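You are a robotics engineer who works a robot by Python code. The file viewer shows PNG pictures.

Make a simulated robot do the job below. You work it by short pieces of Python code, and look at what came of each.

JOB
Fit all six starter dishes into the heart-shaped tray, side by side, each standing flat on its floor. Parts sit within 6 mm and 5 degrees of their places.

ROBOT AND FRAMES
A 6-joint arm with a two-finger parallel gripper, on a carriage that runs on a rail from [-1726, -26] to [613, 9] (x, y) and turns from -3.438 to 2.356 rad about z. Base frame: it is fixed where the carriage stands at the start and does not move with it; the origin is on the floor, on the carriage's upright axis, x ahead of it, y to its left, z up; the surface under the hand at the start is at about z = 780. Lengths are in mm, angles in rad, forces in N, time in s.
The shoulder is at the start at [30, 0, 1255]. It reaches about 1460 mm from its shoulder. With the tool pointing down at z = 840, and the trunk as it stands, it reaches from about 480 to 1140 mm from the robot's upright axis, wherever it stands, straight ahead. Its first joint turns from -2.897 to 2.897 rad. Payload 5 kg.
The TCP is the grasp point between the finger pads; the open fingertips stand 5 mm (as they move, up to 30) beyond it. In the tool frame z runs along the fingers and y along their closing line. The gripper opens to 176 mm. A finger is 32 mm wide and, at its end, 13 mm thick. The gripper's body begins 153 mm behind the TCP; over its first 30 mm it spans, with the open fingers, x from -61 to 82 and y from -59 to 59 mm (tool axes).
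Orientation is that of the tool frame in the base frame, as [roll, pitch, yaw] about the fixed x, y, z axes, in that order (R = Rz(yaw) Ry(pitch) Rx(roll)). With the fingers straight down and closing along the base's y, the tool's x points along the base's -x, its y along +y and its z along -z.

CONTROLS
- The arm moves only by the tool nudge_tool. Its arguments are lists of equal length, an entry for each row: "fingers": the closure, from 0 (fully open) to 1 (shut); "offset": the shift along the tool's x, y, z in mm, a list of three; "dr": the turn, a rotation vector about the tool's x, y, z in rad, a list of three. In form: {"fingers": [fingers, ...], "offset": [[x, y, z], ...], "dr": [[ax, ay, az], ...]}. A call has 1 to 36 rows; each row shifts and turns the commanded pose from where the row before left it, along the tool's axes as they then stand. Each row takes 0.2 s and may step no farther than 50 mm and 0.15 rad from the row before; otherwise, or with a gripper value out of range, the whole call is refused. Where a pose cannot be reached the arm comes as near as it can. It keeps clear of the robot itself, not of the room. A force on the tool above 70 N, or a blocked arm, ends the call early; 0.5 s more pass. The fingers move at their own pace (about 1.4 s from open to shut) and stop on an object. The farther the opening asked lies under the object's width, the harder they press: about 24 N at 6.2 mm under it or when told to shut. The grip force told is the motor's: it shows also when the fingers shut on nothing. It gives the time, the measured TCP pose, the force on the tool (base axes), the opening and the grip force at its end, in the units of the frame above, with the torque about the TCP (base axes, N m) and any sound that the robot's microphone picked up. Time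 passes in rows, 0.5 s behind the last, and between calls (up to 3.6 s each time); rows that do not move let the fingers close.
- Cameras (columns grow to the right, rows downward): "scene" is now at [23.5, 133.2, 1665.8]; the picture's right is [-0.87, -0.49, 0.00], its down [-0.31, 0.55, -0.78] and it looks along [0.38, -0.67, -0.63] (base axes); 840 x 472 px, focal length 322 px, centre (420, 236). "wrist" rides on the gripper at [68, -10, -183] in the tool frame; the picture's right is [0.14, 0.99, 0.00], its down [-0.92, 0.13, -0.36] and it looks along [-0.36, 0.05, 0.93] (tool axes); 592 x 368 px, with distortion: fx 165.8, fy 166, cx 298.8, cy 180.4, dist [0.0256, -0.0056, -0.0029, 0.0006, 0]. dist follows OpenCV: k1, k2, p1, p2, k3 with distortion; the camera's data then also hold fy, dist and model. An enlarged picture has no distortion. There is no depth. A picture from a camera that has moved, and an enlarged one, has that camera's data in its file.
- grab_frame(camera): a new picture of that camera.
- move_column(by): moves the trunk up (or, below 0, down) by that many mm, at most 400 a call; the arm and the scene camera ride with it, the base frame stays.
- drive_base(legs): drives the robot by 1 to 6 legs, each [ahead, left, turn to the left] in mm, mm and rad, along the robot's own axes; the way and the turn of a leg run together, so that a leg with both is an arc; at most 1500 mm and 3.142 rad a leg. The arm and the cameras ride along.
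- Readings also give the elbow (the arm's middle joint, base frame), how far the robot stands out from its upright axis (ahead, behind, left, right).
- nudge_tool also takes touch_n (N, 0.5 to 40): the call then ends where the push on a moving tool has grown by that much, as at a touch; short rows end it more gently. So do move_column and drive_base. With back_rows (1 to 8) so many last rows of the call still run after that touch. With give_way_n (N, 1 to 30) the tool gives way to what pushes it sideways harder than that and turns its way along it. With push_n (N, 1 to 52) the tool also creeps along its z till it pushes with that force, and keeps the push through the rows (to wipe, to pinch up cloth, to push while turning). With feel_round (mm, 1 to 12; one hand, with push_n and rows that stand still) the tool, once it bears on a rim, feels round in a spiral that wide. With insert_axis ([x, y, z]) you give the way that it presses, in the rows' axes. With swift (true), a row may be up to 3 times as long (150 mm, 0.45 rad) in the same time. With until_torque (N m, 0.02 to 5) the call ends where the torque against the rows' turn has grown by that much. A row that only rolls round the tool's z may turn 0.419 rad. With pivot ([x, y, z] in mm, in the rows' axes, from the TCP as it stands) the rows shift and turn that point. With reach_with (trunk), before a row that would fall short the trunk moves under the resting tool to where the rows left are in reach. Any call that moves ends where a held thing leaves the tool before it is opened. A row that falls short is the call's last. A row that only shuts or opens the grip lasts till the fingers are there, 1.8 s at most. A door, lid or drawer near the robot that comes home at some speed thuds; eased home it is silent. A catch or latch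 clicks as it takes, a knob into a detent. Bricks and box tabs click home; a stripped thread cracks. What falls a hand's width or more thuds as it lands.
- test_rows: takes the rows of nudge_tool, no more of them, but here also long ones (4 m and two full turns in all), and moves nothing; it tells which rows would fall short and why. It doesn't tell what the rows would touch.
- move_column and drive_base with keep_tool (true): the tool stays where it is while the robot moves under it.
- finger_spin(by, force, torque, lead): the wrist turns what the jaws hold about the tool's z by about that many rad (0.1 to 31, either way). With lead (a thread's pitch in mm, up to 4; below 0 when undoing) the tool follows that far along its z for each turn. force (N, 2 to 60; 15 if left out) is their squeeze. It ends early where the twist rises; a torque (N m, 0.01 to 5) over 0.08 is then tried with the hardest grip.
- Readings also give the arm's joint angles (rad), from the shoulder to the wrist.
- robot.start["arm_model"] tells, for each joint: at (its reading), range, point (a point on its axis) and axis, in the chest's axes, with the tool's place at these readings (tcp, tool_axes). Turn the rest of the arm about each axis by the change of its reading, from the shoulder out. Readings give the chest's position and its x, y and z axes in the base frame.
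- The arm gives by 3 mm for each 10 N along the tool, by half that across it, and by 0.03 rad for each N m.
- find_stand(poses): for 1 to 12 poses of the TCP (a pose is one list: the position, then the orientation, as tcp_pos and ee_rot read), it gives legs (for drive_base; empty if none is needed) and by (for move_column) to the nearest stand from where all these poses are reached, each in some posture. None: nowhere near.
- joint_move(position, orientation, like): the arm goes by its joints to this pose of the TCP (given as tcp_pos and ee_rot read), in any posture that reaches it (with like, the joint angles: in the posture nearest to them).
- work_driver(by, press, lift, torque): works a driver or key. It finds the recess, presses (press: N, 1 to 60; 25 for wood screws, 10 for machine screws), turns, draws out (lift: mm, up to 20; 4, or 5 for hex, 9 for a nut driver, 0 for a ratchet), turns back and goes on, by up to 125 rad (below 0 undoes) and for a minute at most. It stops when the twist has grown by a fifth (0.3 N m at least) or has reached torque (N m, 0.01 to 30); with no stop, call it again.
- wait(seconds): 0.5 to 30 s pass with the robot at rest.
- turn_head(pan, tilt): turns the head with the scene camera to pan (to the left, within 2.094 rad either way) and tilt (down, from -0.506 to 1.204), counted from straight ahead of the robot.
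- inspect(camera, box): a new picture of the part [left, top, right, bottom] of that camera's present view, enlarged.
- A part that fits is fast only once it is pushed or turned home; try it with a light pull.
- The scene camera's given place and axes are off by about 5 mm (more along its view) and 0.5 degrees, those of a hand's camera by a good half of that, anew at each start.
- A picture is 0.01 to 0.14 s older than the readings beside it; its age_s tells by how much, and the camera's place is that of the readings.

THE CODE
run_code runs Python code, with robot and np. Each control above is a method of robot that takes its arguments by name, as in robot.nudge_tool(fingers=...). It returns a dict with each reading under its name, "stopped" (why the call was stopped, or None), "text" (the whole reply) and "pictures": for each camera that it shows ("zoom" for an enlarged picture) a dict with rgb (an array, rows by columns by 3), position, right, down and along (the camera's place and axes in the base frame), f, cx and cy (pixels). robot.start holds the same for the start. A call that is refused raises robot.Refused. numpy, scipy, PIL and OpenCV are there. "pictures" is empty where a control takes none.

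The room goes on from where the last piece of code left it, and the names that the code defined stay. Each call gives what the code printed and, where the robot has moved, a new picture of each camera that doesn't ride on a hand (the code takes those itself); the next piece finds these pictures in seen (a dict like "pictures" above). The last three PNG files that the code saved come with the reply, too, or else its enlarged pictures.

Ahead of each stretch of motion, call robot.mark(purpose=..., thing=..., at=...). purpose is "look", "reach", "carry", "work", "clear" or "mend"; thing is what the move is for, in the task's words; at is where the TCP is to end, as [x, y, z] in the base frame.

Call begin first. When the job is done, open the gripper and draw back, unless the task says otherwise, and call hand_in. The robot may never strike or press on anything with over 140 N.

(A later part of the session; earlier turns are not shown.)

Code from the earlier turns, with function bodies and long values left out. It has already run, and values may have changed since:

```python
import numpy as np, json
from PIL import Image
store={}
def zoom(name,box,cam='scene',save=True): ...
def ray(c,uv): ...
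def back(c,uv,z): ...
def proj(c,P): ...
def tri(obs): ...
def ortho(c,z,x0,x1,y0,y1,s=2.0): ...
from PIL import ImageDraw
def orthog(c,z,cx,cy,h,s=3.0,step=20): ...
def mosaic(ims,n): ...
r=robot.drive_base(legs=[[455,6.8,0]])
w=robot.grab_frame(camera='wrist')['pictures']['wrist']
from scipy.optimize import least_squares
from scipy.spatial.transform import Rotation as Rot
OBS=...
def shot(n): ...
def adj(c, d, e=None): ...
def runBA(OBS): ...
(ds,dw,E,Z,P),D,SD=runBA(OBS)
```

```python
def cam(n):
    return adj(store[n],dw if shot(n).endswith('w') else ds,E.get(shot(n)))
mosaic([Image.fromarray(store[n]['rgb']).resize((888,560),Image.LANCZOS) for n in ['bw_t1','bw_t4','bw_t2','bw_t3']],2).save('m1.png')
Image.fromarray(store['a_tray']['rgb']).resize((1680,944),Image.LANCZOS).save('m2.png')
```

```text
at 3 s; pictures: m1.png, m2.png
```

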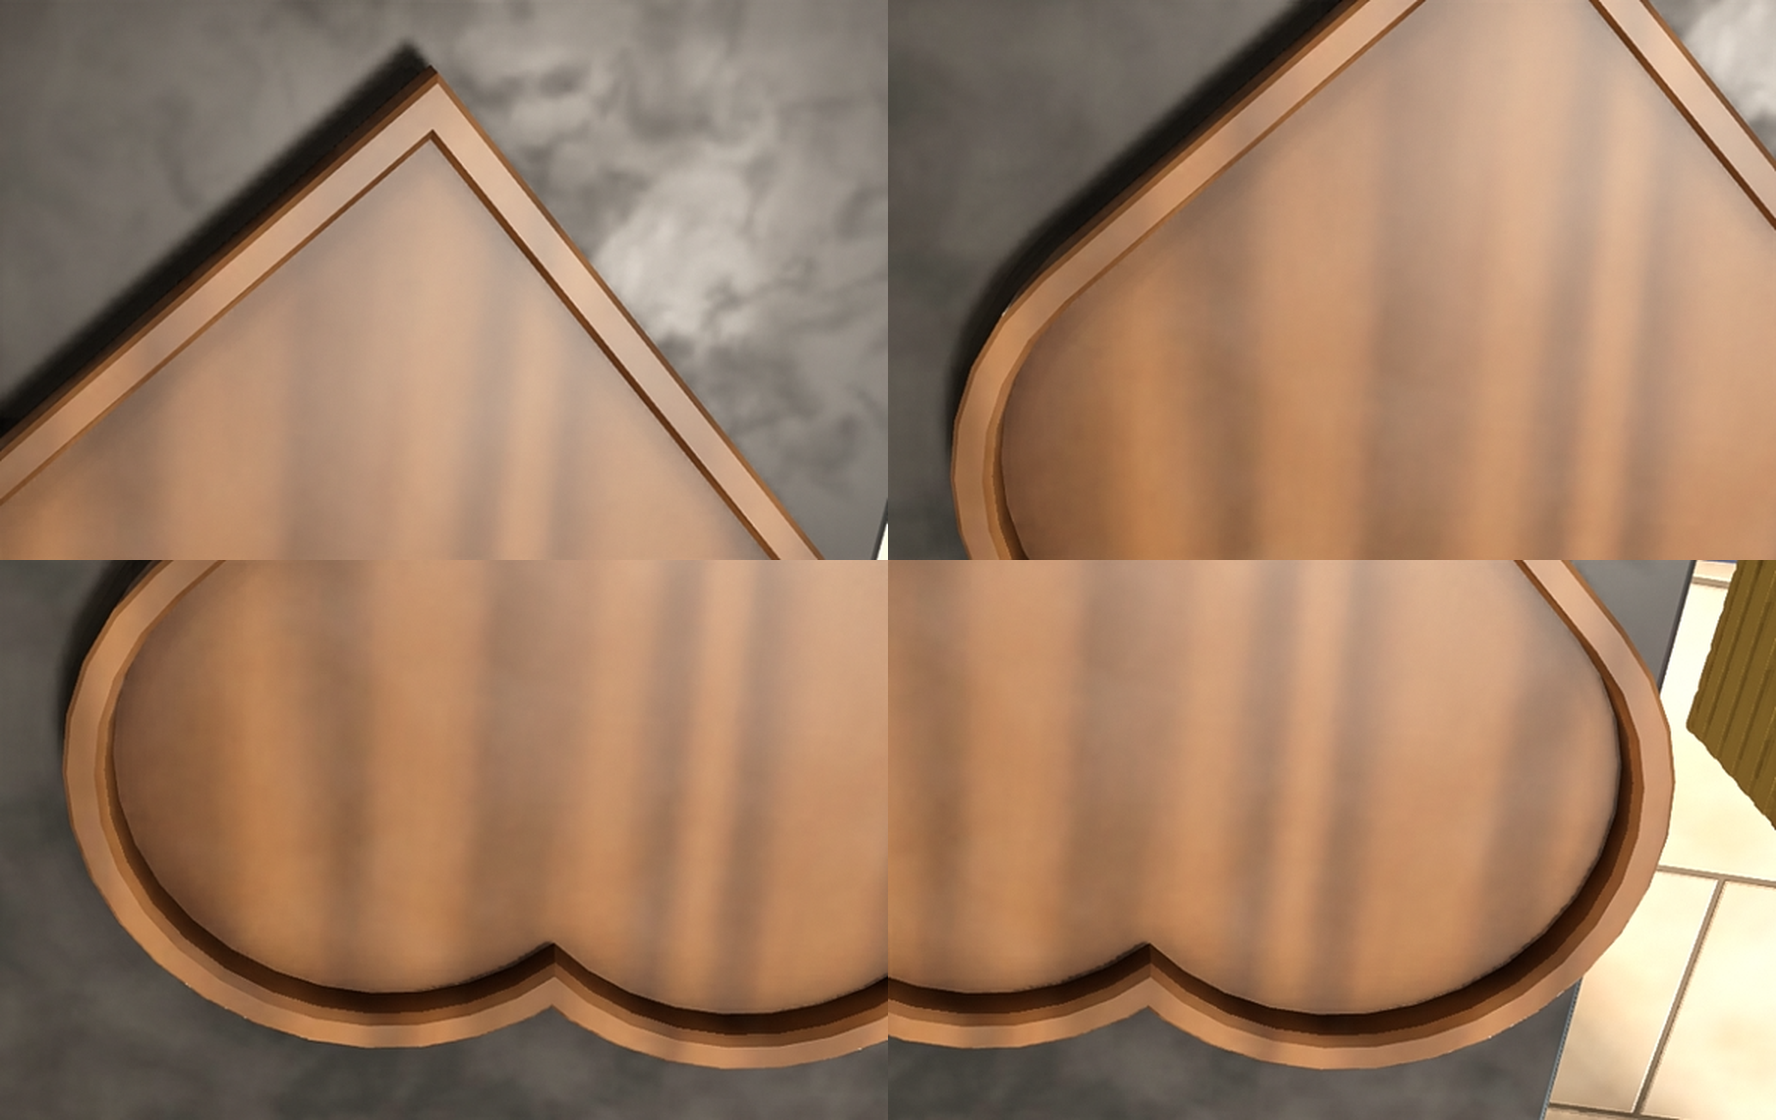

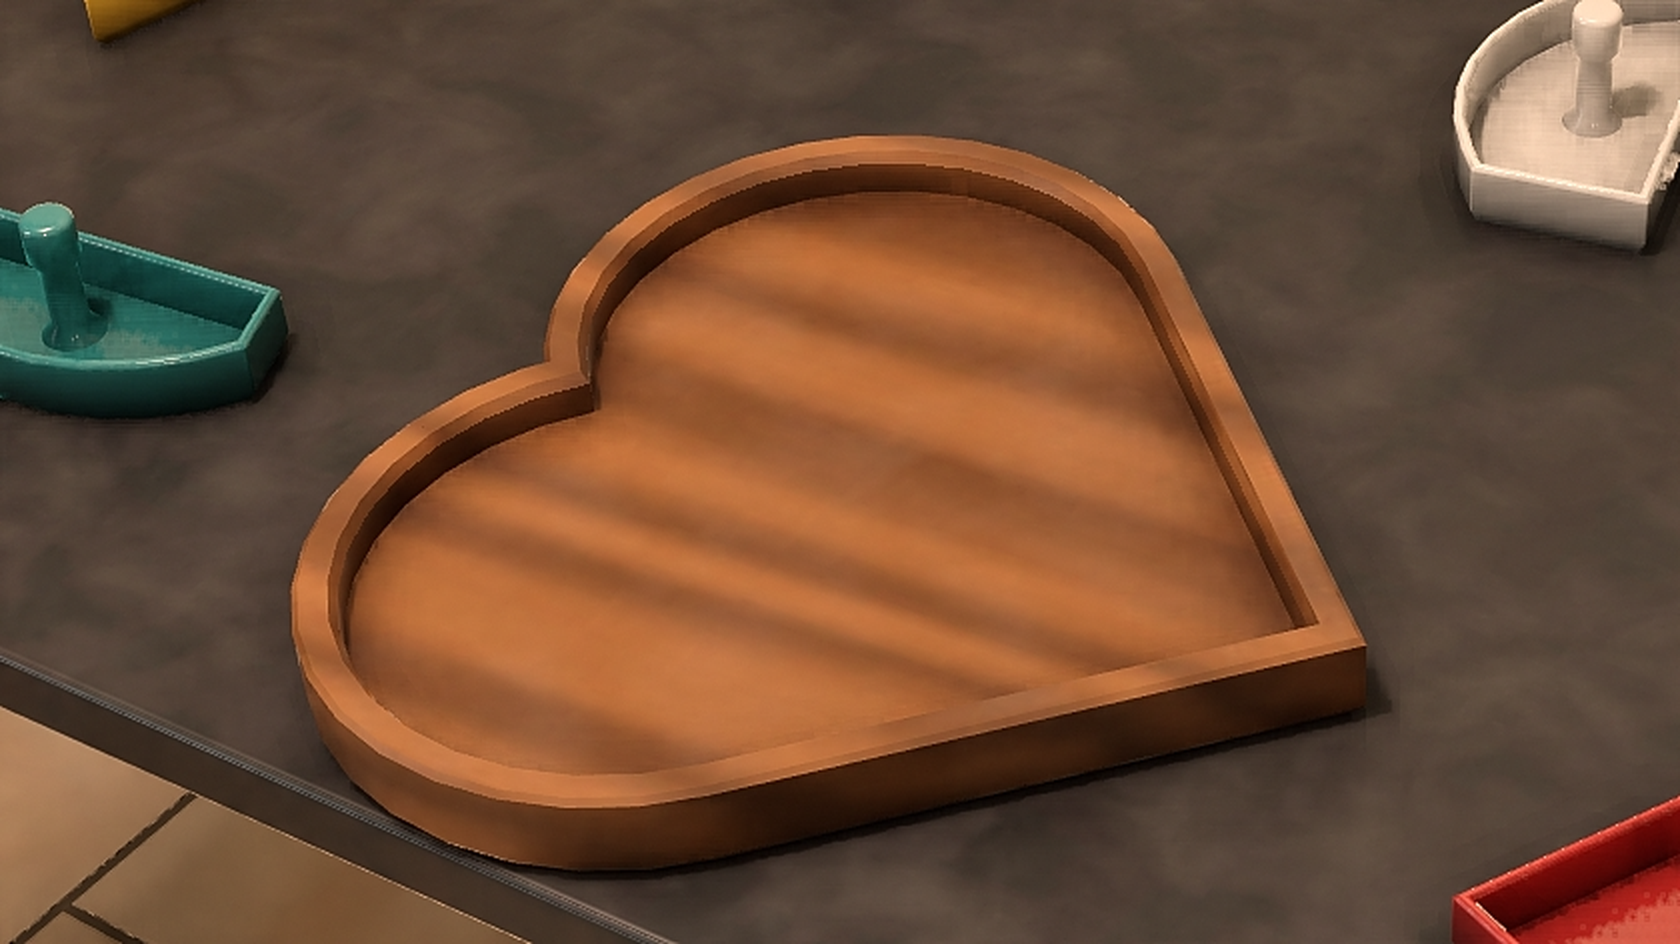

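```python
from scipy.ndimage import map_coordinates, gaussian_filter
def R2d(t): return np.array([[np.cos(t),-np.sin(t)],[np.sin(t),np.cos(t)]])
def heart(cx,cy,r,o=0,n=28,m=40,trim=0.03):
    # returns pts, outward normals (heart frame, inner tip at the origin)
    dc=np.hypot(cx,cy); al=np.arctan2(cy,cx)+np.arcsin(r/dc); Lt=np.sqrt(dc*dc-r*r)
    u=np.array([np.cos(al),np.sin(al)]); nn=np.array([-u[1],u[0]])
    t=np.linspace(trim,1,n,endpoint=False); p1=t[:,None]*Lt*u+o*nn; n1=np.tile(nn,(n,1))
    a0=al+np.pi/2; a1=-np.arcsin(cy/(r+o)); a=a0+(a1-a0)*np.linspace(0,1-trim,m)
    n2=np.stack([np.cos(a),np.sin(a)],1); p2=np.array([cx,cy])+(r+o)*n2
    p=np.r_[p1,p2]; N=np.r_[n1,n2]
    return np.r_[p,(p*[1,-1])[::-1]],np.r_[N,(N*[1,-1])[::-1]]
_g={}
def fimg(n):
    if n not in _g or _g[n][0] is not store[n]['rgb']: _g[n]=(store[n]['rgb'],gaussian_filter(store[n]['rgb'].astype(float),(0.7,0.7,0)))
    return _g[n][1]
def samp(im,uv):
    return np.stack([map_coordinates(im[...,k],[uv[...,1]-0.5*HP,uv[...,0]-0.5*HP],order=1,mode='nearest') for k in range(3)],-1)
HP=0
def imgnormal(c,P3,N2):
    T=np.c_[-N2[:,1],N2[:,0],np.zeros(len(N2))]
    uv=proj(c,P3); t=proj(c,P3+T*0.5)-uv; t/=np.linalg.norm(t,axis=1)[:,None]
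    nrm=np.c_[t[:,1],-t[:,0]]
    o=proj(c,P3+np.c_[N2,np.zeros(len(N2))]*0.5)-uv
    sg=np.sign((o*nrm).sum(1)); 
    return uv,nrm*sg[:,None],np.abs((o*nrm).sum(1))*2
def search(n,c,P3,N2,w,thr=3.0):
    im=fimg(n); H,W=im.shape[:2]
    uv,nr,sc=imgnormal(c,P3,N2); t=np.c_[-nr[:,1],nr[:,0]]
    s=np.arange(-w-1,w+1.01,0.25)
    pr=sum(samp(im,uv[:,None]+s[None,:,None]*nr[:,None]+k*t[:,None]) for k in(-2,-1,0,1,2))/5
    g=np.linalg.norm(pr[:,8:]-pr[:,:-8],axis=2)/2; ss=s[4:-4]
    g2=g*np.exp(-0.5*(ss/(w*1.2))**2)
    i=g2.argmax(1); ok=(i>0)&(i<len(ss)-1)&(g[np.arange(len(i)),i]>thr)&(uv[:,0]>w+3)&(uv[:,0]<W-w-3)&(uv[:,1]>w+3)&(uv[:,1]<H-w-3)
    return uv+ss[i][:,None]*nr,nr,ok
def traycurves(p):
    x,y,th,cx,cy,r,o2,zf,zc,zt,z0=p; Rm=R2d(th); out={}
    for k,o,z in(('floor',0,zf),('cham',0,zc),('top',o2,zt),('base',o2,z0)):
        q,N=heart(cx,cy,r,o); out[k]=(np.c_[q@Rm.T+[x,y],np.full(len(q),z)],N@Rm.T)
    return out
def trayvis(k,c,P3,N):
    v=c['position']-P3; f=(v[:,:2]*N).sum(1)/v[:,2]
    return {'floor':f<-0.12,'cham':f<-0.12,'top':f<9,'base':f>0.25}[k]
def draw(n,c,curves,k=2,col=(0,255,0)):
    im=Image.fromarray(store[n]['rgb']); im=im.resize((int(im.width*k),int(im.height*k)),Image.LANCZOS); d=ImageDraw.Draw(im)
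    for P3 in curves:
        if len(P3)==0: continue
        for u,v in (proj(c,P3)+0.5)*k: d.ellipse([u-1.2,v-1.2,u+1.2,v+1.2],fill=col)
    return im
tp=np.array([447,-608.7,0.047,198,66,93,13,857,870,873.5,847])
TV=['a_tray','bw_t1','bw_t2','bw_t3','bw_t4','bw_t5','b_teal']
def showtray(tp,n,k=2):
    c=cam(n); return draw(n,c,[P3[trayvis(kk,c,P3,N)] for kk,(P3,N) in traycurves(tp).items()],k)
showtray(tp,'a_tray').save('m1.png'); mosaic([showtray(tp,n,1.5) for n in ['bw_t1','bw_t4','bw_t2','bw_t3']],2).save('m2.png')
```

```text
at 3 s; pictures: m1.png, m2.png
```

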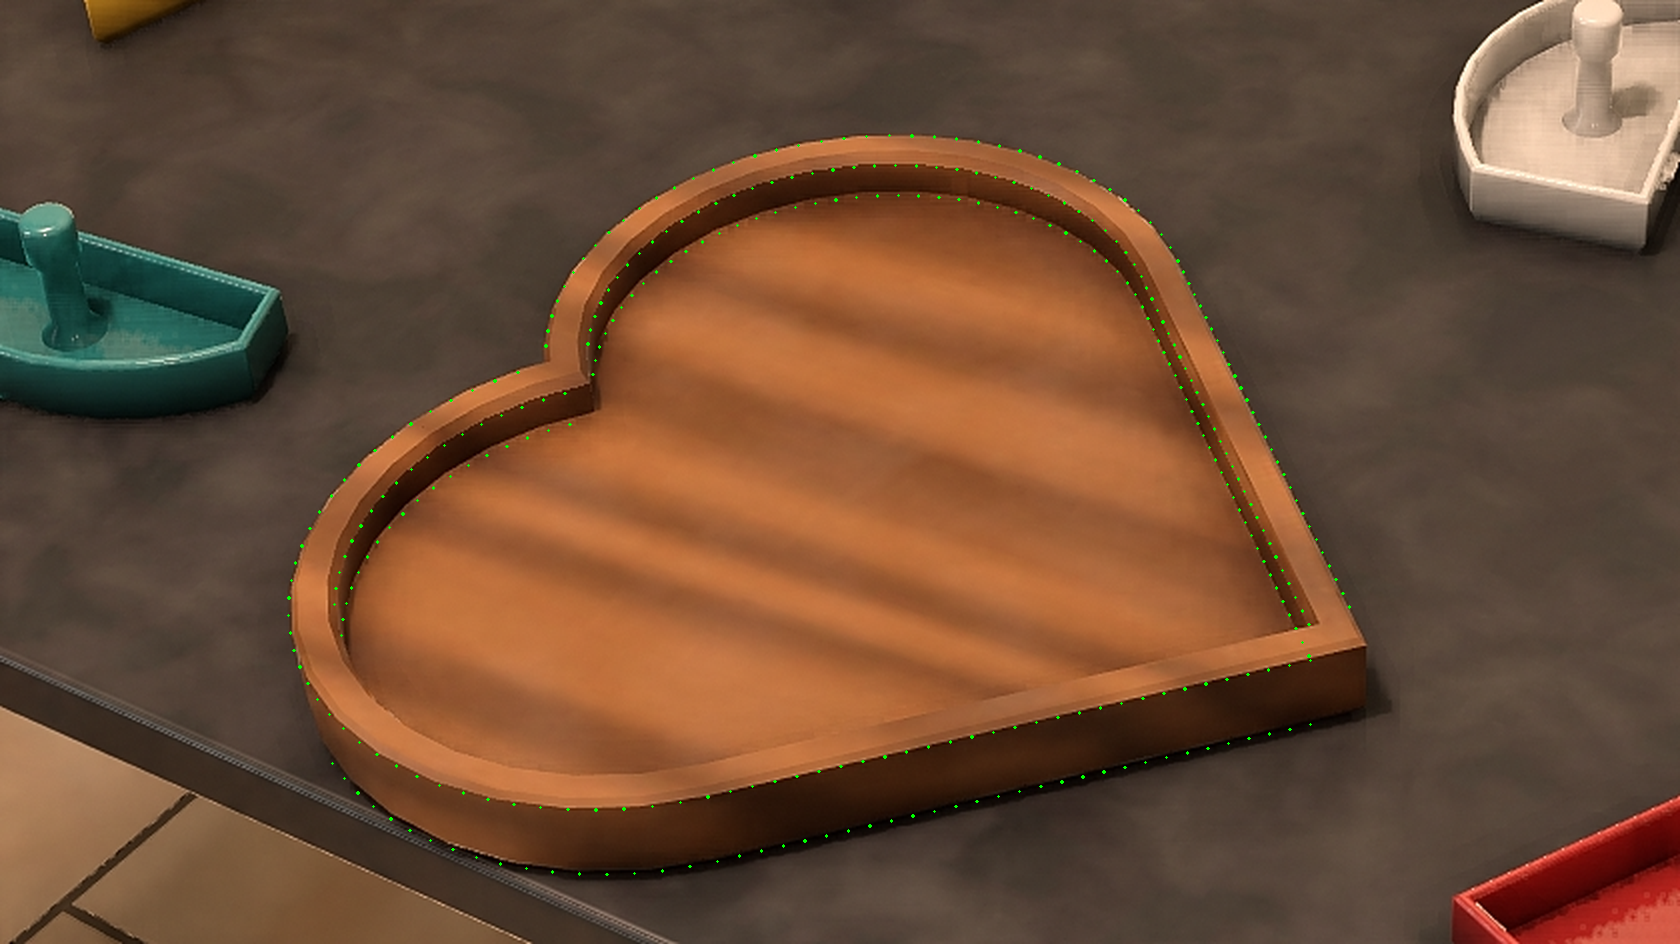

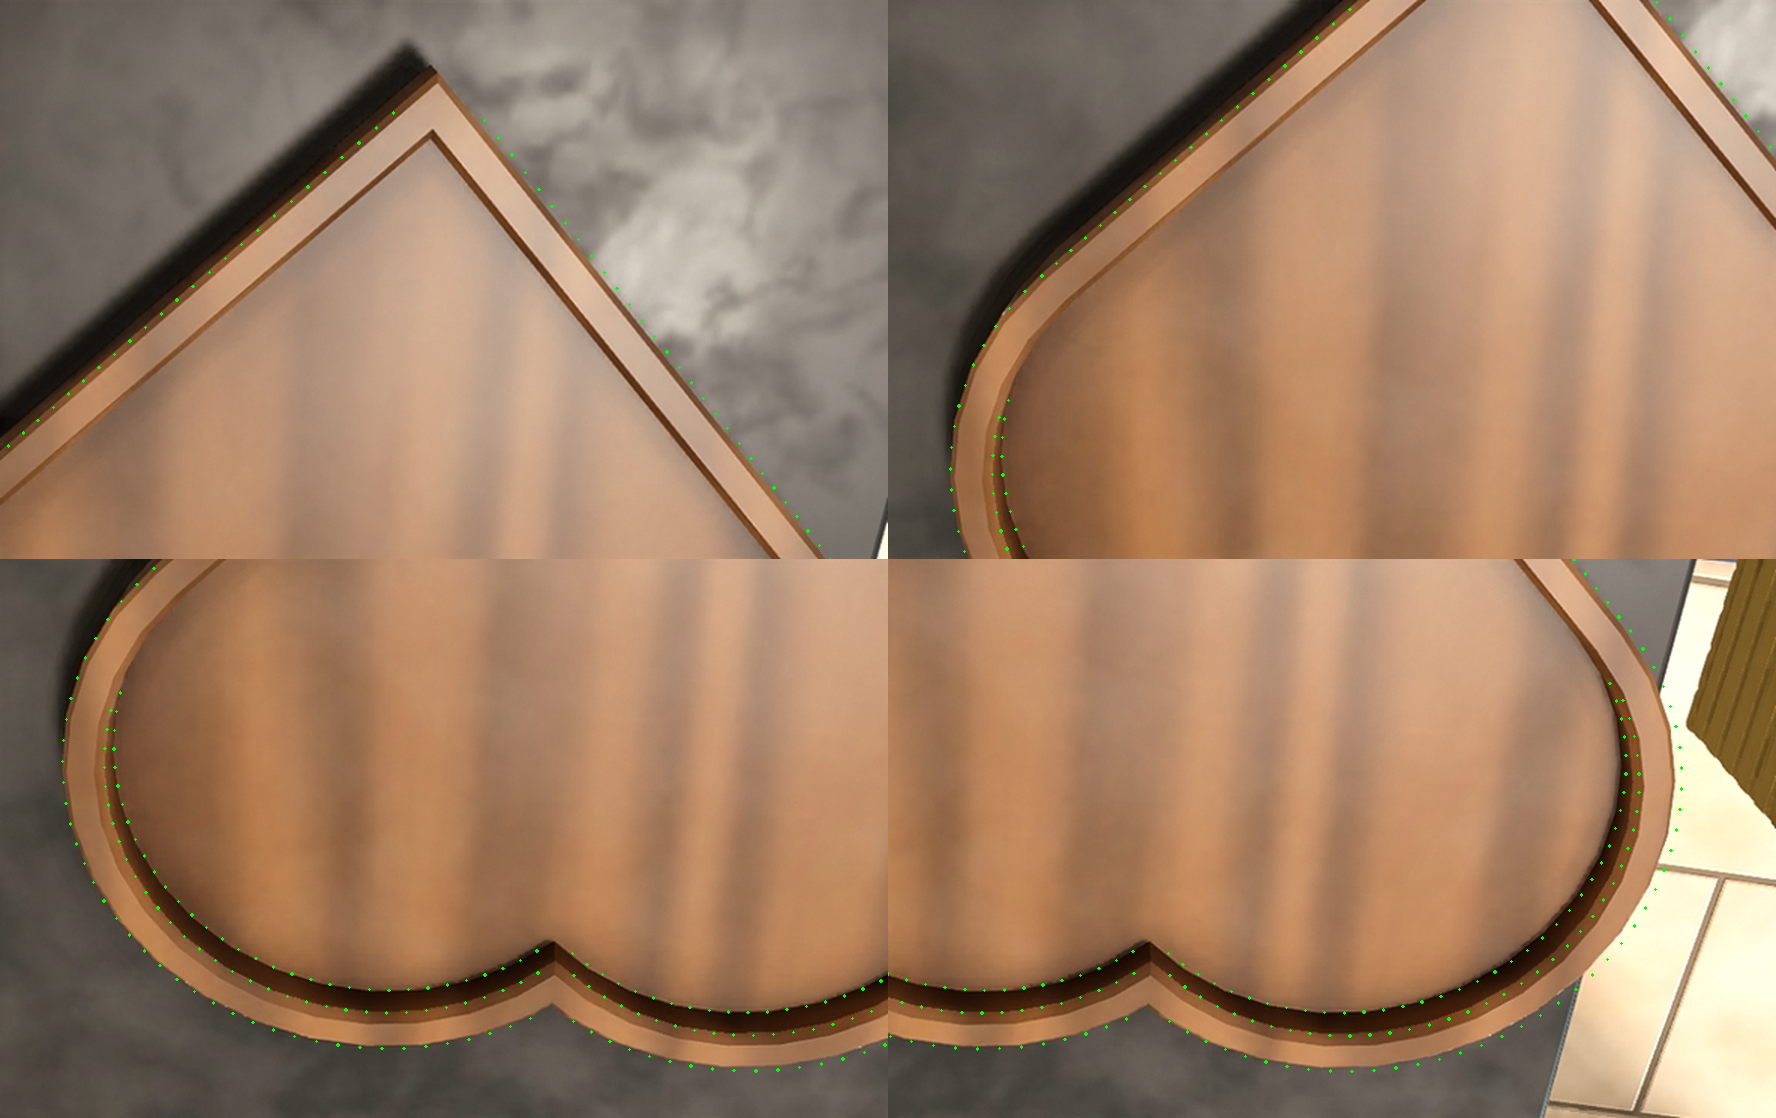

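```python
def arcpts(A,B,r,n):
    # CCW convex arc from A to B
    d=B-A; L=np.linalg.norm(d); m=(A+B)/2; nl=np.array([-d[1],d[0]])/L; C=m+nl*np.sqrt(r*r-L*L/4)
    a0=np.arctan2(*(A-C)[::-1]); a1=np.arctan2(*(B-C)[::-1]); a1=a0+(a1-a0)%(2*np.pi)
    a=a0+(a1-a0)*n; N=np.stack([np.cos(a),np.sin(a)],1); return C+r*N,N
# CCW vertex lists; arcs = indices of edges that are arcs
V0=dict(red=([P[k] for k in('R1','R2','R3','R4')],[]),
 blue=([P[k] for k in('B1','B4','B3','B2')],[1]),
 teal=([P[k] for k in('T1','T3','T2')],[0]),
 white=([P[k] for k in('W1','W3','W2')],[0]),
 pink=([P[k] for k in('P1','P2','P3','P4')],[3]),
 yellow=([P['Y1'],P['Y2'],P['Y3'],np.array([1041.,-745])],[3]))
ARC={k:v[1] for k,v in V0.items()}; V={k:np.array(v[0]) for k,v in V0.items()}
POST={k:P[k[0].upper()+'p'].copy() for k in V}
NS={k:[max(3,int(np.linalg.norm(V[k][(i+1)%len(V[k])]-V[k][i])/3.5)) for i in range(len(V[k]))] for k in V}
def outline(k,Vk,rd,full=False,dens=1):
    ps=[];Ns=[];ids=[]
    for i in range(len(Vk)):
        A,B=Vk[i],Vk[(i+1)%len(Vk)]; L=np.linalg.norm(B-A); n=NS[k][i]*dens
        t=np.linspace(0,1,n) if full else np.linspace(3/L,1-3/L,n)
        if i in ARC[k]: p,N=arcpts(A,B,rd,t)
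        else: p=A+t[:,None]*(B-A); N=np.tile(np.array([(B-A)[1],-(B-A)[0]])/L,(n,1))
        ps.append(p);Ns.append(N);ids+= [i]*n
    return np.vstack(ps),np.vstack(Ns),np.array(ids)
def dishcurves(k,Vk,rd,zr,z0,ins=0):
    p,N,_=outline(k,Vk,rd)
    return {'top':(np.c_[p,np.full(len(p),zr)],N),'base':(np.c_[p-ins*N,np.full(len(p),z0)],N)}
def dishvis(kk,c,P3,N):
    v=c['position']-P3; f=(v[:,:2]*N).sum(1)/v[:,2]
    return f<9 if kk=='top' else f>0.2
DV=dict(red=['a_red','aw_red','b_red','bw_red'],blue=['a_left','b_left','bw_blue'],teal=['a_left','b_teal','bw_teal'],white=['a_right','bw_white'],pink=['a_right','aw_pink','b_pink','bw_pink'],yellow=['a_left','b_left'])
def crop(n,k,curves,size=520):
    c=cam(n); uv=proj(c,np.vstack(curves)); m=(uv.min(0)+uv.max(0))/2; h=(uv.max(0)-uv.min(0)).max()/2+12; kk=size/(2*h)
    im=draw(n,c,curves,kk); return im.crop((int((m[0]-h)*kk),int((m[1]-h)*kk),int((m[0]-h)*kk)+size,int((m[1]-h)*kk)+size))
def showdishes(L,rd,zr,z0,ins=0):
    return [crop(n,k,[P3[dishvis(kk,cam(n),P3,N)] for kk,(P3,N) in dishcurves(k,V[k],rd,zr,z0,ins).items()]) for k,n in L]
L=[(k,n) for k in DV for n in DV[k]]
ims=showdishes(L,90,866.3,847.5)
mosaic(ims[:9],3).save('m1.png'); mosaic(ims[9:],3).save('m2.png')
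```

```text
at 3 s; pictures: m1.png, m2.png
```

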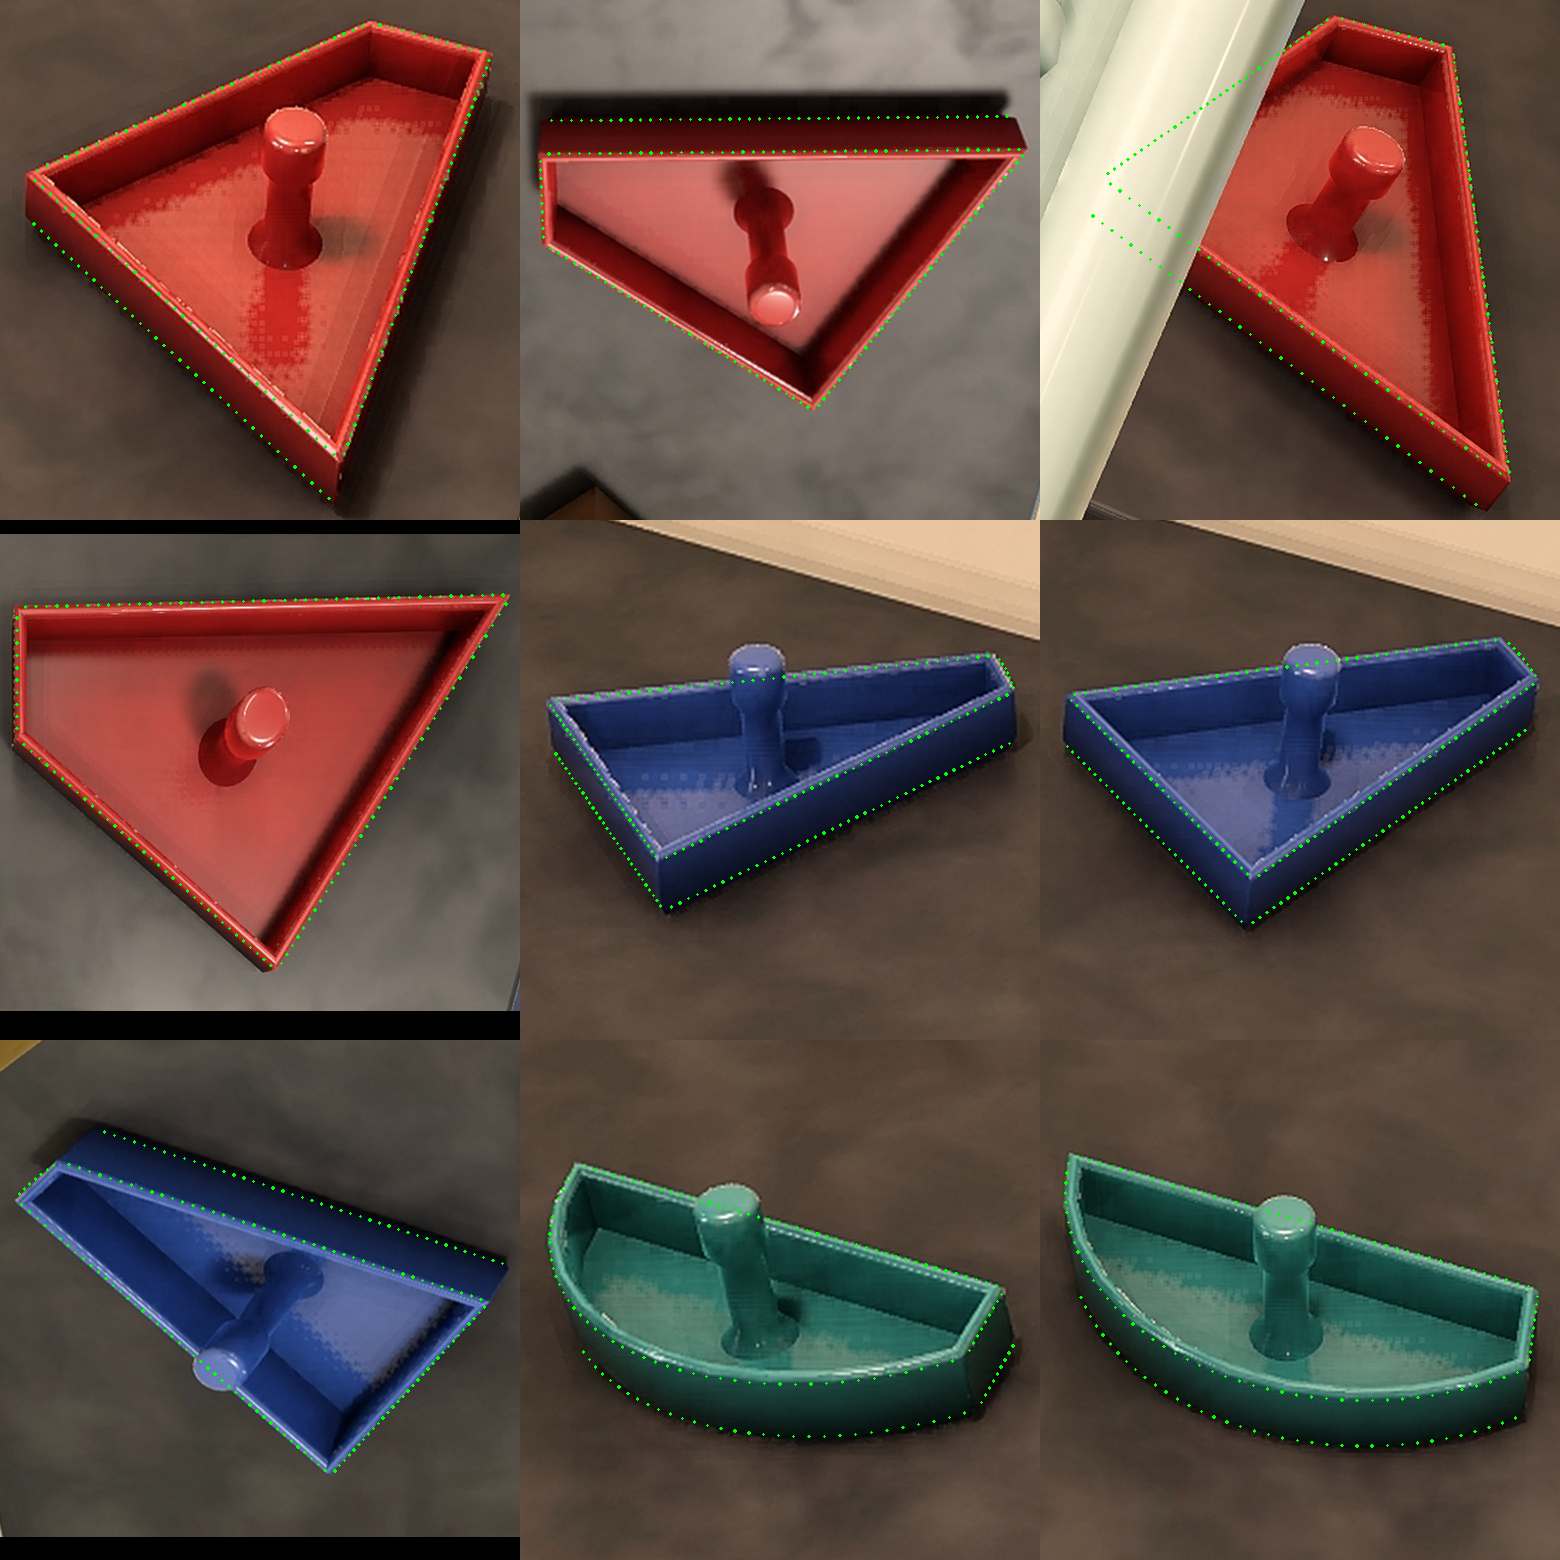

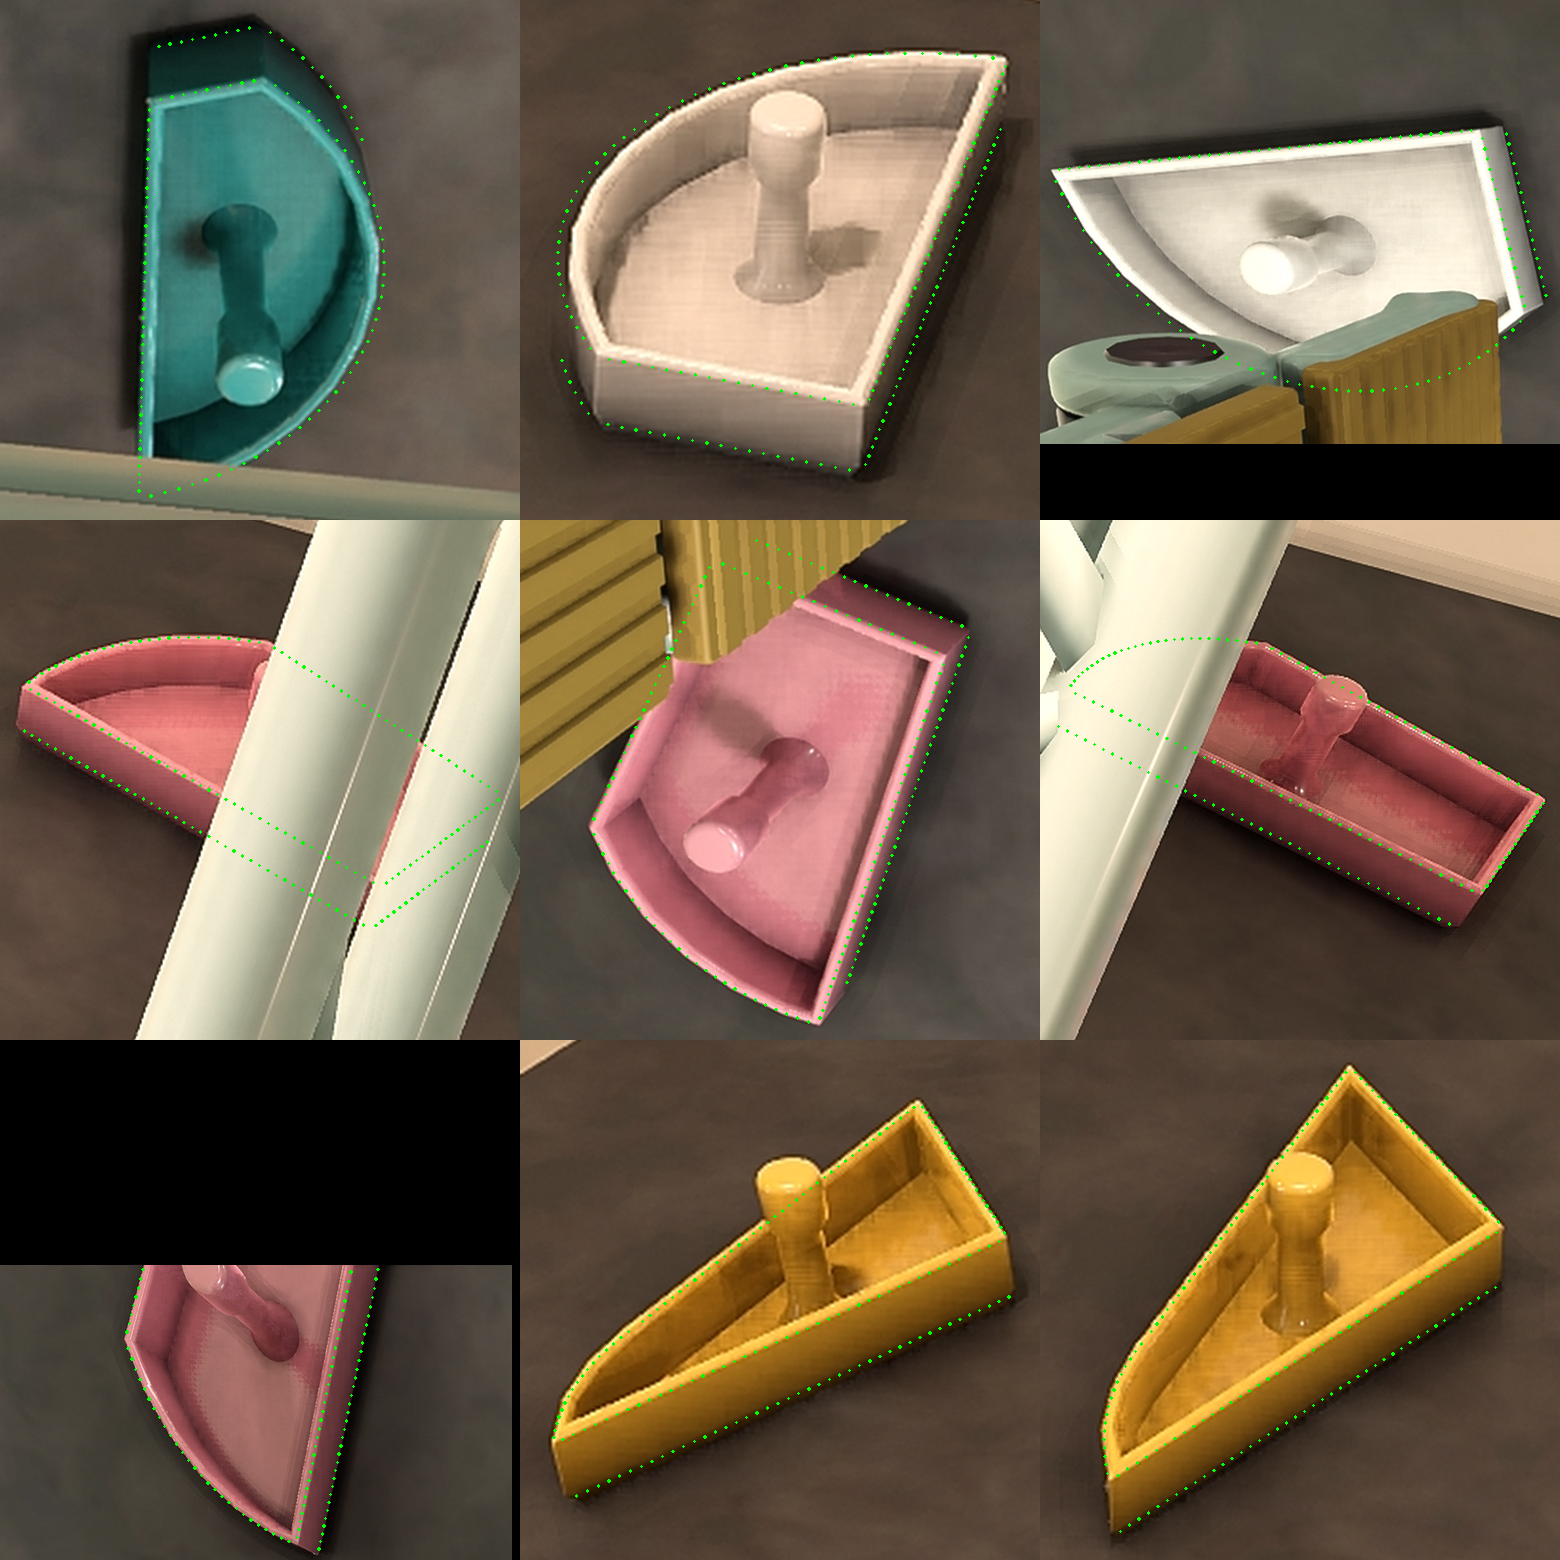

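```python
V['white']=np.array([P['W1'],[535,-871.],P['W3'],P['W2']]); 
V['yellow'][3]=[1041,-748]
NS={k:[max(3,int(np.linalg.norm(V[k][(i+1)%len(V[k])]-V[k][i])/3.5)) for i in range(len(V[k]))] for k in V}
KS=list(V)
def tangent_fix(k,Vk,rd):
    # residual for tangency of straight + arc
    if k=='white': p,N=arcpts(Vk[0],Vk[1],rd,np.array([1.])); d=Vk[2]-Vk[1]
    elif k=='yellow': p,N=arcpts(Vk[3],Vk[0],rd,np.array([0.])); d=Vk[3]-Vk[2]
    else: return []
    return [N[0]@d/np.linalg.norm(d)/0.02]
def traycurves(p):
    x,y,th,cx,cy,r,o2,zf,zc,zt,c1,c2=p; Rm=R2d(th); out={}
    for k,o,z in(('floor',0,zf),('cham',0,zc),('itop',c1,zt),('otop',o2-c2,zt),('sh',o2,zt-c2)):
        q,N=heart(cx,cy,r,o); out[k]=(np.c_[q@Rm.T+[x,y],np.full(len(q),z)],N@Rm.T)
    return out
def trayvis(k,c,P3,N,wr=None):
    v=c['position']-P3; f=(v[:,:2]*N).sum(1)/v[:,2]; wr=c['position'][2]<1550
    return {'floor':f<-0.25,'cham':(f<-0.25)|((f>-0.03)&(f<0.15)&wr),'itop':(f<0.15)&wr,'otop':(f<-0.6)|((f>0.1)&(f<0.2)&False),'sh':((f>-0.4)&(f<-0.02))|((f>0.3)&(not wr))}[k]
def hue_ok(n,k,c,P3,N):
    # pixel a little inside the rim has to have the dish's colour
    uv=proj(c,P3-np.c_[N,np.zeros(len(N))]*1.5); col=samp(fimg(n),uv); R_,G_,B_=col.T; s=col.sum(1)+1
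    return {'red':(R_>1.6*G_)&(G_<1.35*B_+6),'blue':B_>1.15*R_,'teal':(G_>1.25*R_),'yellow':(R_>1.8*B_)&(G_>1.4*B_)&(G_>0.6*R_),'pink':(R_>1.2*G_)&(B_>0.85*G_),'white':(R_>=G_-3)&(B_>0.7*R_)&(s>330)}[k]
shots=sorted(E)
def pack(): return np.r_[ds,dw,np.ravel([E[s] for s in shots]),tp,[rd,zr,z0,zp],np.concatenate([V[k].ravel() for k in KS]),np.ravel([POST[k] for k in KS])]
def unpack(x):
    i=12; E_=dict(zip(shots,x[i:i+6*len(shots)].reshape(-1,6))); i+=6*len(shots); tp_=x[i:i+12]; i+=12; g=x[i:i+4]; i+=4; V_={}
    for k in KS: m=len(V[k])*2; V_[k]=x[i:i+m].reshape(-1,2); i+=m
    return x[:6],x[6:12],E_,tp_,g,V_,dict(zip(KS,x[i:].reshape(-1,2)))
tp=np.array([448,-609,0.047,197,65.7,92.5,12,858,870,873.5,3,1.2]); rd,zr,z0,zp=91,866.3,847.3,895.2
for it,w in enumerate((5,4,3,2.5)):
    M=[]
    for n in TV:
        c=cam(n)
        for kk,(P3,N) in traycurves(tp).items():
            u,nr,ok=search(n,c,P3,N,w if kk!='itop' else min(w,3)); ok&=trayvis(kk,c,P3,N)
            if ok.any(): M.append((n,'tray',kk,ok,u[ok],nr[ok]))
    for k,n in L:
        c=cam(n)
        for kk,(P3,N) in dishcurves(k,V[k],rd,zr,z0).items():
            u,nr,ok=search(n,c,P3,N,min(w,4)); ok&=dishvis(kk,c,P3,N)&hue_ok(n,k,c,P3+[0,0,0 if kk=='top' else 5],N)
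            if ok.any(): M.append((n,k,kk,ok,u[ok],nr[ok]))
    def f(x,det=False):
        a,b,E_,tp_,(rd_,zr_,z0_,zp_),V_,PO=unpack(x); C={n:adj(store[n],b if shot(n).endswith('w') else a,E_[shot(n)]) for n in set(m[0] for m in M)|set(OBS)}
        cur={'tray':traycurves(tp_)}; cur.update({k:dishcurves(k,V_[k],rd_,zr_,z0_) for k in KS}); r=[]
        for n,k,kk,ok,u,nr in M: r.append(((proj(C[n],cur[k][kk][0][ok])-u)*nr).sum(1)/(0.8 if kk!='base' else 2))
        if det: return r
        for n,v in OBS.items():
            for k in KS:
                kp=k[0].upper()+'p'
                if kp in v: r.append((proj(C[n],[[*PO[k],zp_]])[0]-v[kp])/0.8)
        r+= [a/np.array([4,4,7,.007,.007,.007]),b/np.array([2,2,3.5,.004,.004,.004])]+[E_[s]/np.array([1,1,1,.0015,.0015,.0015]) for s in shots]
        r+=[np.array(tangent_fix(k,V_[k],rd_)) for k in KS]
        return np.concatenate(r)
    s=least_squares(f,pack(),loss='soft_l1',x_scale='jac',max_nfev=25)
    ds,dw,E,tp,(rd,zr,z0,zp),V,POST=unpack(s.x)
print(ds,dw,E,'\ntp',tp,'\n',rd,zr,z0,zp)
for m,r in zip(M,f(s.x,True)): print(m[:3],len(r),np.median(r).round(2),np.median(np.abs(r)).round(2),end=' | ')
for k in KS: print('\n',k,V[k].round(1).tolist(),POST[k].round(1),np.linalg.norm(np.roll(V[k],-1,0)-V[k],axis=1).round(1))
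mosaic([showtray(tp,n,1.5) for n in ['bw_t1','bw_t4','bw_t2','bw_t3']],2).save('m2.png')
```

```text
[-0.037  -3.8897 11.4366 -0.0009 -0.0003  0.0022] [ 0.8252 -0.3843  0.307  -0.0004  0.0051  0.0002] {'a': array([-0.5885,  0.032 , -0.3163,  0.0002, -0.0005, -0.0001]), 'aw': array([-0.6259, -4.7767,  1.6535, -0.0113, -0.0008, -0.0023]), 'b': array([ 0.5845, -0.2108,  0.4676, -0.0003,  0.0005,  0.0002]), 'bw': array([ 1.0415,  1.8968, -1.494 ,  0.0048,  0.0017,  0.0025])} 
tp [ 446.0608 -607.5009    0.0458  196.8765   64.6182   93.4775   11.835   859.6898  871.6461  878.1356    0.5988    1.9794] 
 90.04868012150274 869.4694842066846 849.0739993462034 897.9083618737847
('a_tray', 'tray', 'floor') 81 0.0 0.92 | ('a_tray', 'tray', 'cham') 80 0.3 0.93 | ('a_tray', 'tray', 'otop') 44 0.34 0.36 | ('a_tray', 'tray', 'sh') 82 -0.04 0.26 | ('bw_t1', 'tray', 'cham') 27 -0.94 0.94 | ('bw_t1', 'tray', 'itop') 27 0.58 0.58 | ('bw_t2', 'tray', 'floor') 46 0.01 0.32 | ('bw_t2', 'tray', 'cham') 51 -0.02 0.35 | ('bw_t2', 'tray', 'itop') 56 -0.27 0.31 | ('bw_t2', 'tray', 'otop') 36 -0.0 0.31 | ('bw_t2', 'tray', 'sh') 9 0.1 0.4 | ('bw_t3', 'tray', 'floor') 46 0.16 0.47 | ('bw_t3', 'tray', 'cham') 53 -0.32 0.35 | ('bw_t3', 'tray', 'itop') 57 -0.01 0.29 | ('bw_t3', 'tray', 'otop') 37 -0.31 0.32 | ('bw_t3', 'tray', 'sh') 8 0.83 0.83 | ('bw_t4', 'tray', 'floor') 5 1.26 1.26 | ('bw_t4', 'tray', 'cham') 22 -0.96 1.25 | ('bw_t4', 'tray', 'itop') 26 -0.04 0.42 | ('bw_t4', 'tray', 'sh') 9 0.08 0.4 | ('bw_t5', 'tray', 'floor') 7 1.56 1.56 | ('bw_t5', 'tray', 'cham') 29 -0.96 1.25 | ('bw_t5', 'tray', 'itop') 34 -0.02 0.3 | ('bw_t5', 'tray', 'sh') 8 0.83 0.83 | ('b_teal', 'tray', 'floor') 28 -0.24 0.61 | ('b_teal', 'tray', 'cham') 27 0.03 0.61 | ('b_teal', 'tray', 'otop') 17 0.03 0.37 | ('b_teal', 'tray',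 'sh') 16 -0.02 0.29 | ('a_red', 'red', 'top') 123 -0.33 0.33 | ('a_red', 'red', 'base') 38 0.63 0.63 | ('aw_red', 'red', 'top') 127 0.86 0.86 | ('aw_red', 'red', 'base') 47 -0.13 0.13 | ('b_red', 'red', 'top') 94 -0.06 0.26 | ('b_red', 'red', 'base') 29 0.44 0.44 | ('bw_red', 'red', 'top') 130 -0.33 0.61 | ('a_left', 'blue', 'top') 121 -0.33 0.34 | ('a_left', 'blue', 'base') 71 -0.51 0.6 | ('b_left', 'blue', 'top') 120 0.03 0.25 | ('b_left', 'blue', 'base') 73 -0.79 0.79 | ('bw_blue', 'blue', 'top') 119 0.31 0.32 | ('bw_blue', 'blue', 'base') 37 -0.95 0.95 | ('a_left', 'teal', 'top') 96 -0.03 0.24 | ('a_left', 'teal', 'base') 33 -0.47 0.62 | ('b_teal', 'teal', 'top') 94 0.02 0.27 | ('b_teal', 'teal', 'base') 33 -0.74 0.74 | ('bw_teal', 'teal', 'top') 86 0.04 0.29 | ('bw_teal', 'teal', 'base') 10 -0.1 0.25 | ('a_right', 'white', 'top') 108 -0.36 0.37 | ('a_right', 'white', 'base') 1 0.85 0.85 | ('bw_white', 'white', 'top') 82 0.26 0.29 | ('a_right', 'pink', 'top') 52 -0.59 0.62 | ('a_right', 'pink', 'base') 24 0.14 0.2 | ('aw_pink', 'pink', 'top') 95 0.05 0.36 | ('aw_pink', 'pink', 'base') 54 0.95 0.95 | ('b_pink', 'pink', 'top') 76 -0.27 0.33 | ('b_pink', 'pink', 'base') 28 -0.32 0.32 | ('bw_pink', 'pink', 'top') 65 -0.12 0.29 | ('bw_pink', 'pink', 'base') 3 1.38 1.38 | ('a_left', 'yellow', 'top') 124 -0.34 0.34 | ('a_left', 'yellow', 'base') 43 0.79 0.79 | ('b_left', 'yellow', 'top') 124 0.02 0.05 | ('b_left', 'yellow', 'base') 43 0.86 0.86 | 
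 red [[360.5, -536.2], [238.9, -485.3], [263.1, -649.3], [300.9, -644.0]] [ 291.  -565.4] [131.8 165.7  38.2 123.2]

 blue [[807.9, -849.6], [764.3, -992.5], [784.0, -1010.2], [897.5, -912.1]] [ 821.3 -928.8] [149.4  26.5 150.  109.3]

 teal [[982.5, -572.4], [822.4, -559.3], [833.6, -588.1]] [ 897.1 -553.9] [160.7  30.9 149.7]

 white [[486.6, -1001.2], [530.1, -858.1], [518.0, -843.2], [455.2, -855.5]] [ 504.6 -914. ] [149.5  19.2  64.  149. ]

 pink [[316.9, -892.6], [173.5, -847.9], [151.3, -915.0], [248.7, -960.0]] [ 230.3 -904.7] [150.3  70.7 107.3  95.8]

 yellow [[1013.3, -686.8], [974.6, -830.9], [1048.2, -878.8], [1036.1, -739.3]] [1015.4 -791.8] [149.2  87.9 140.1  57.2]
at 3 s; pictures: m2.png
```

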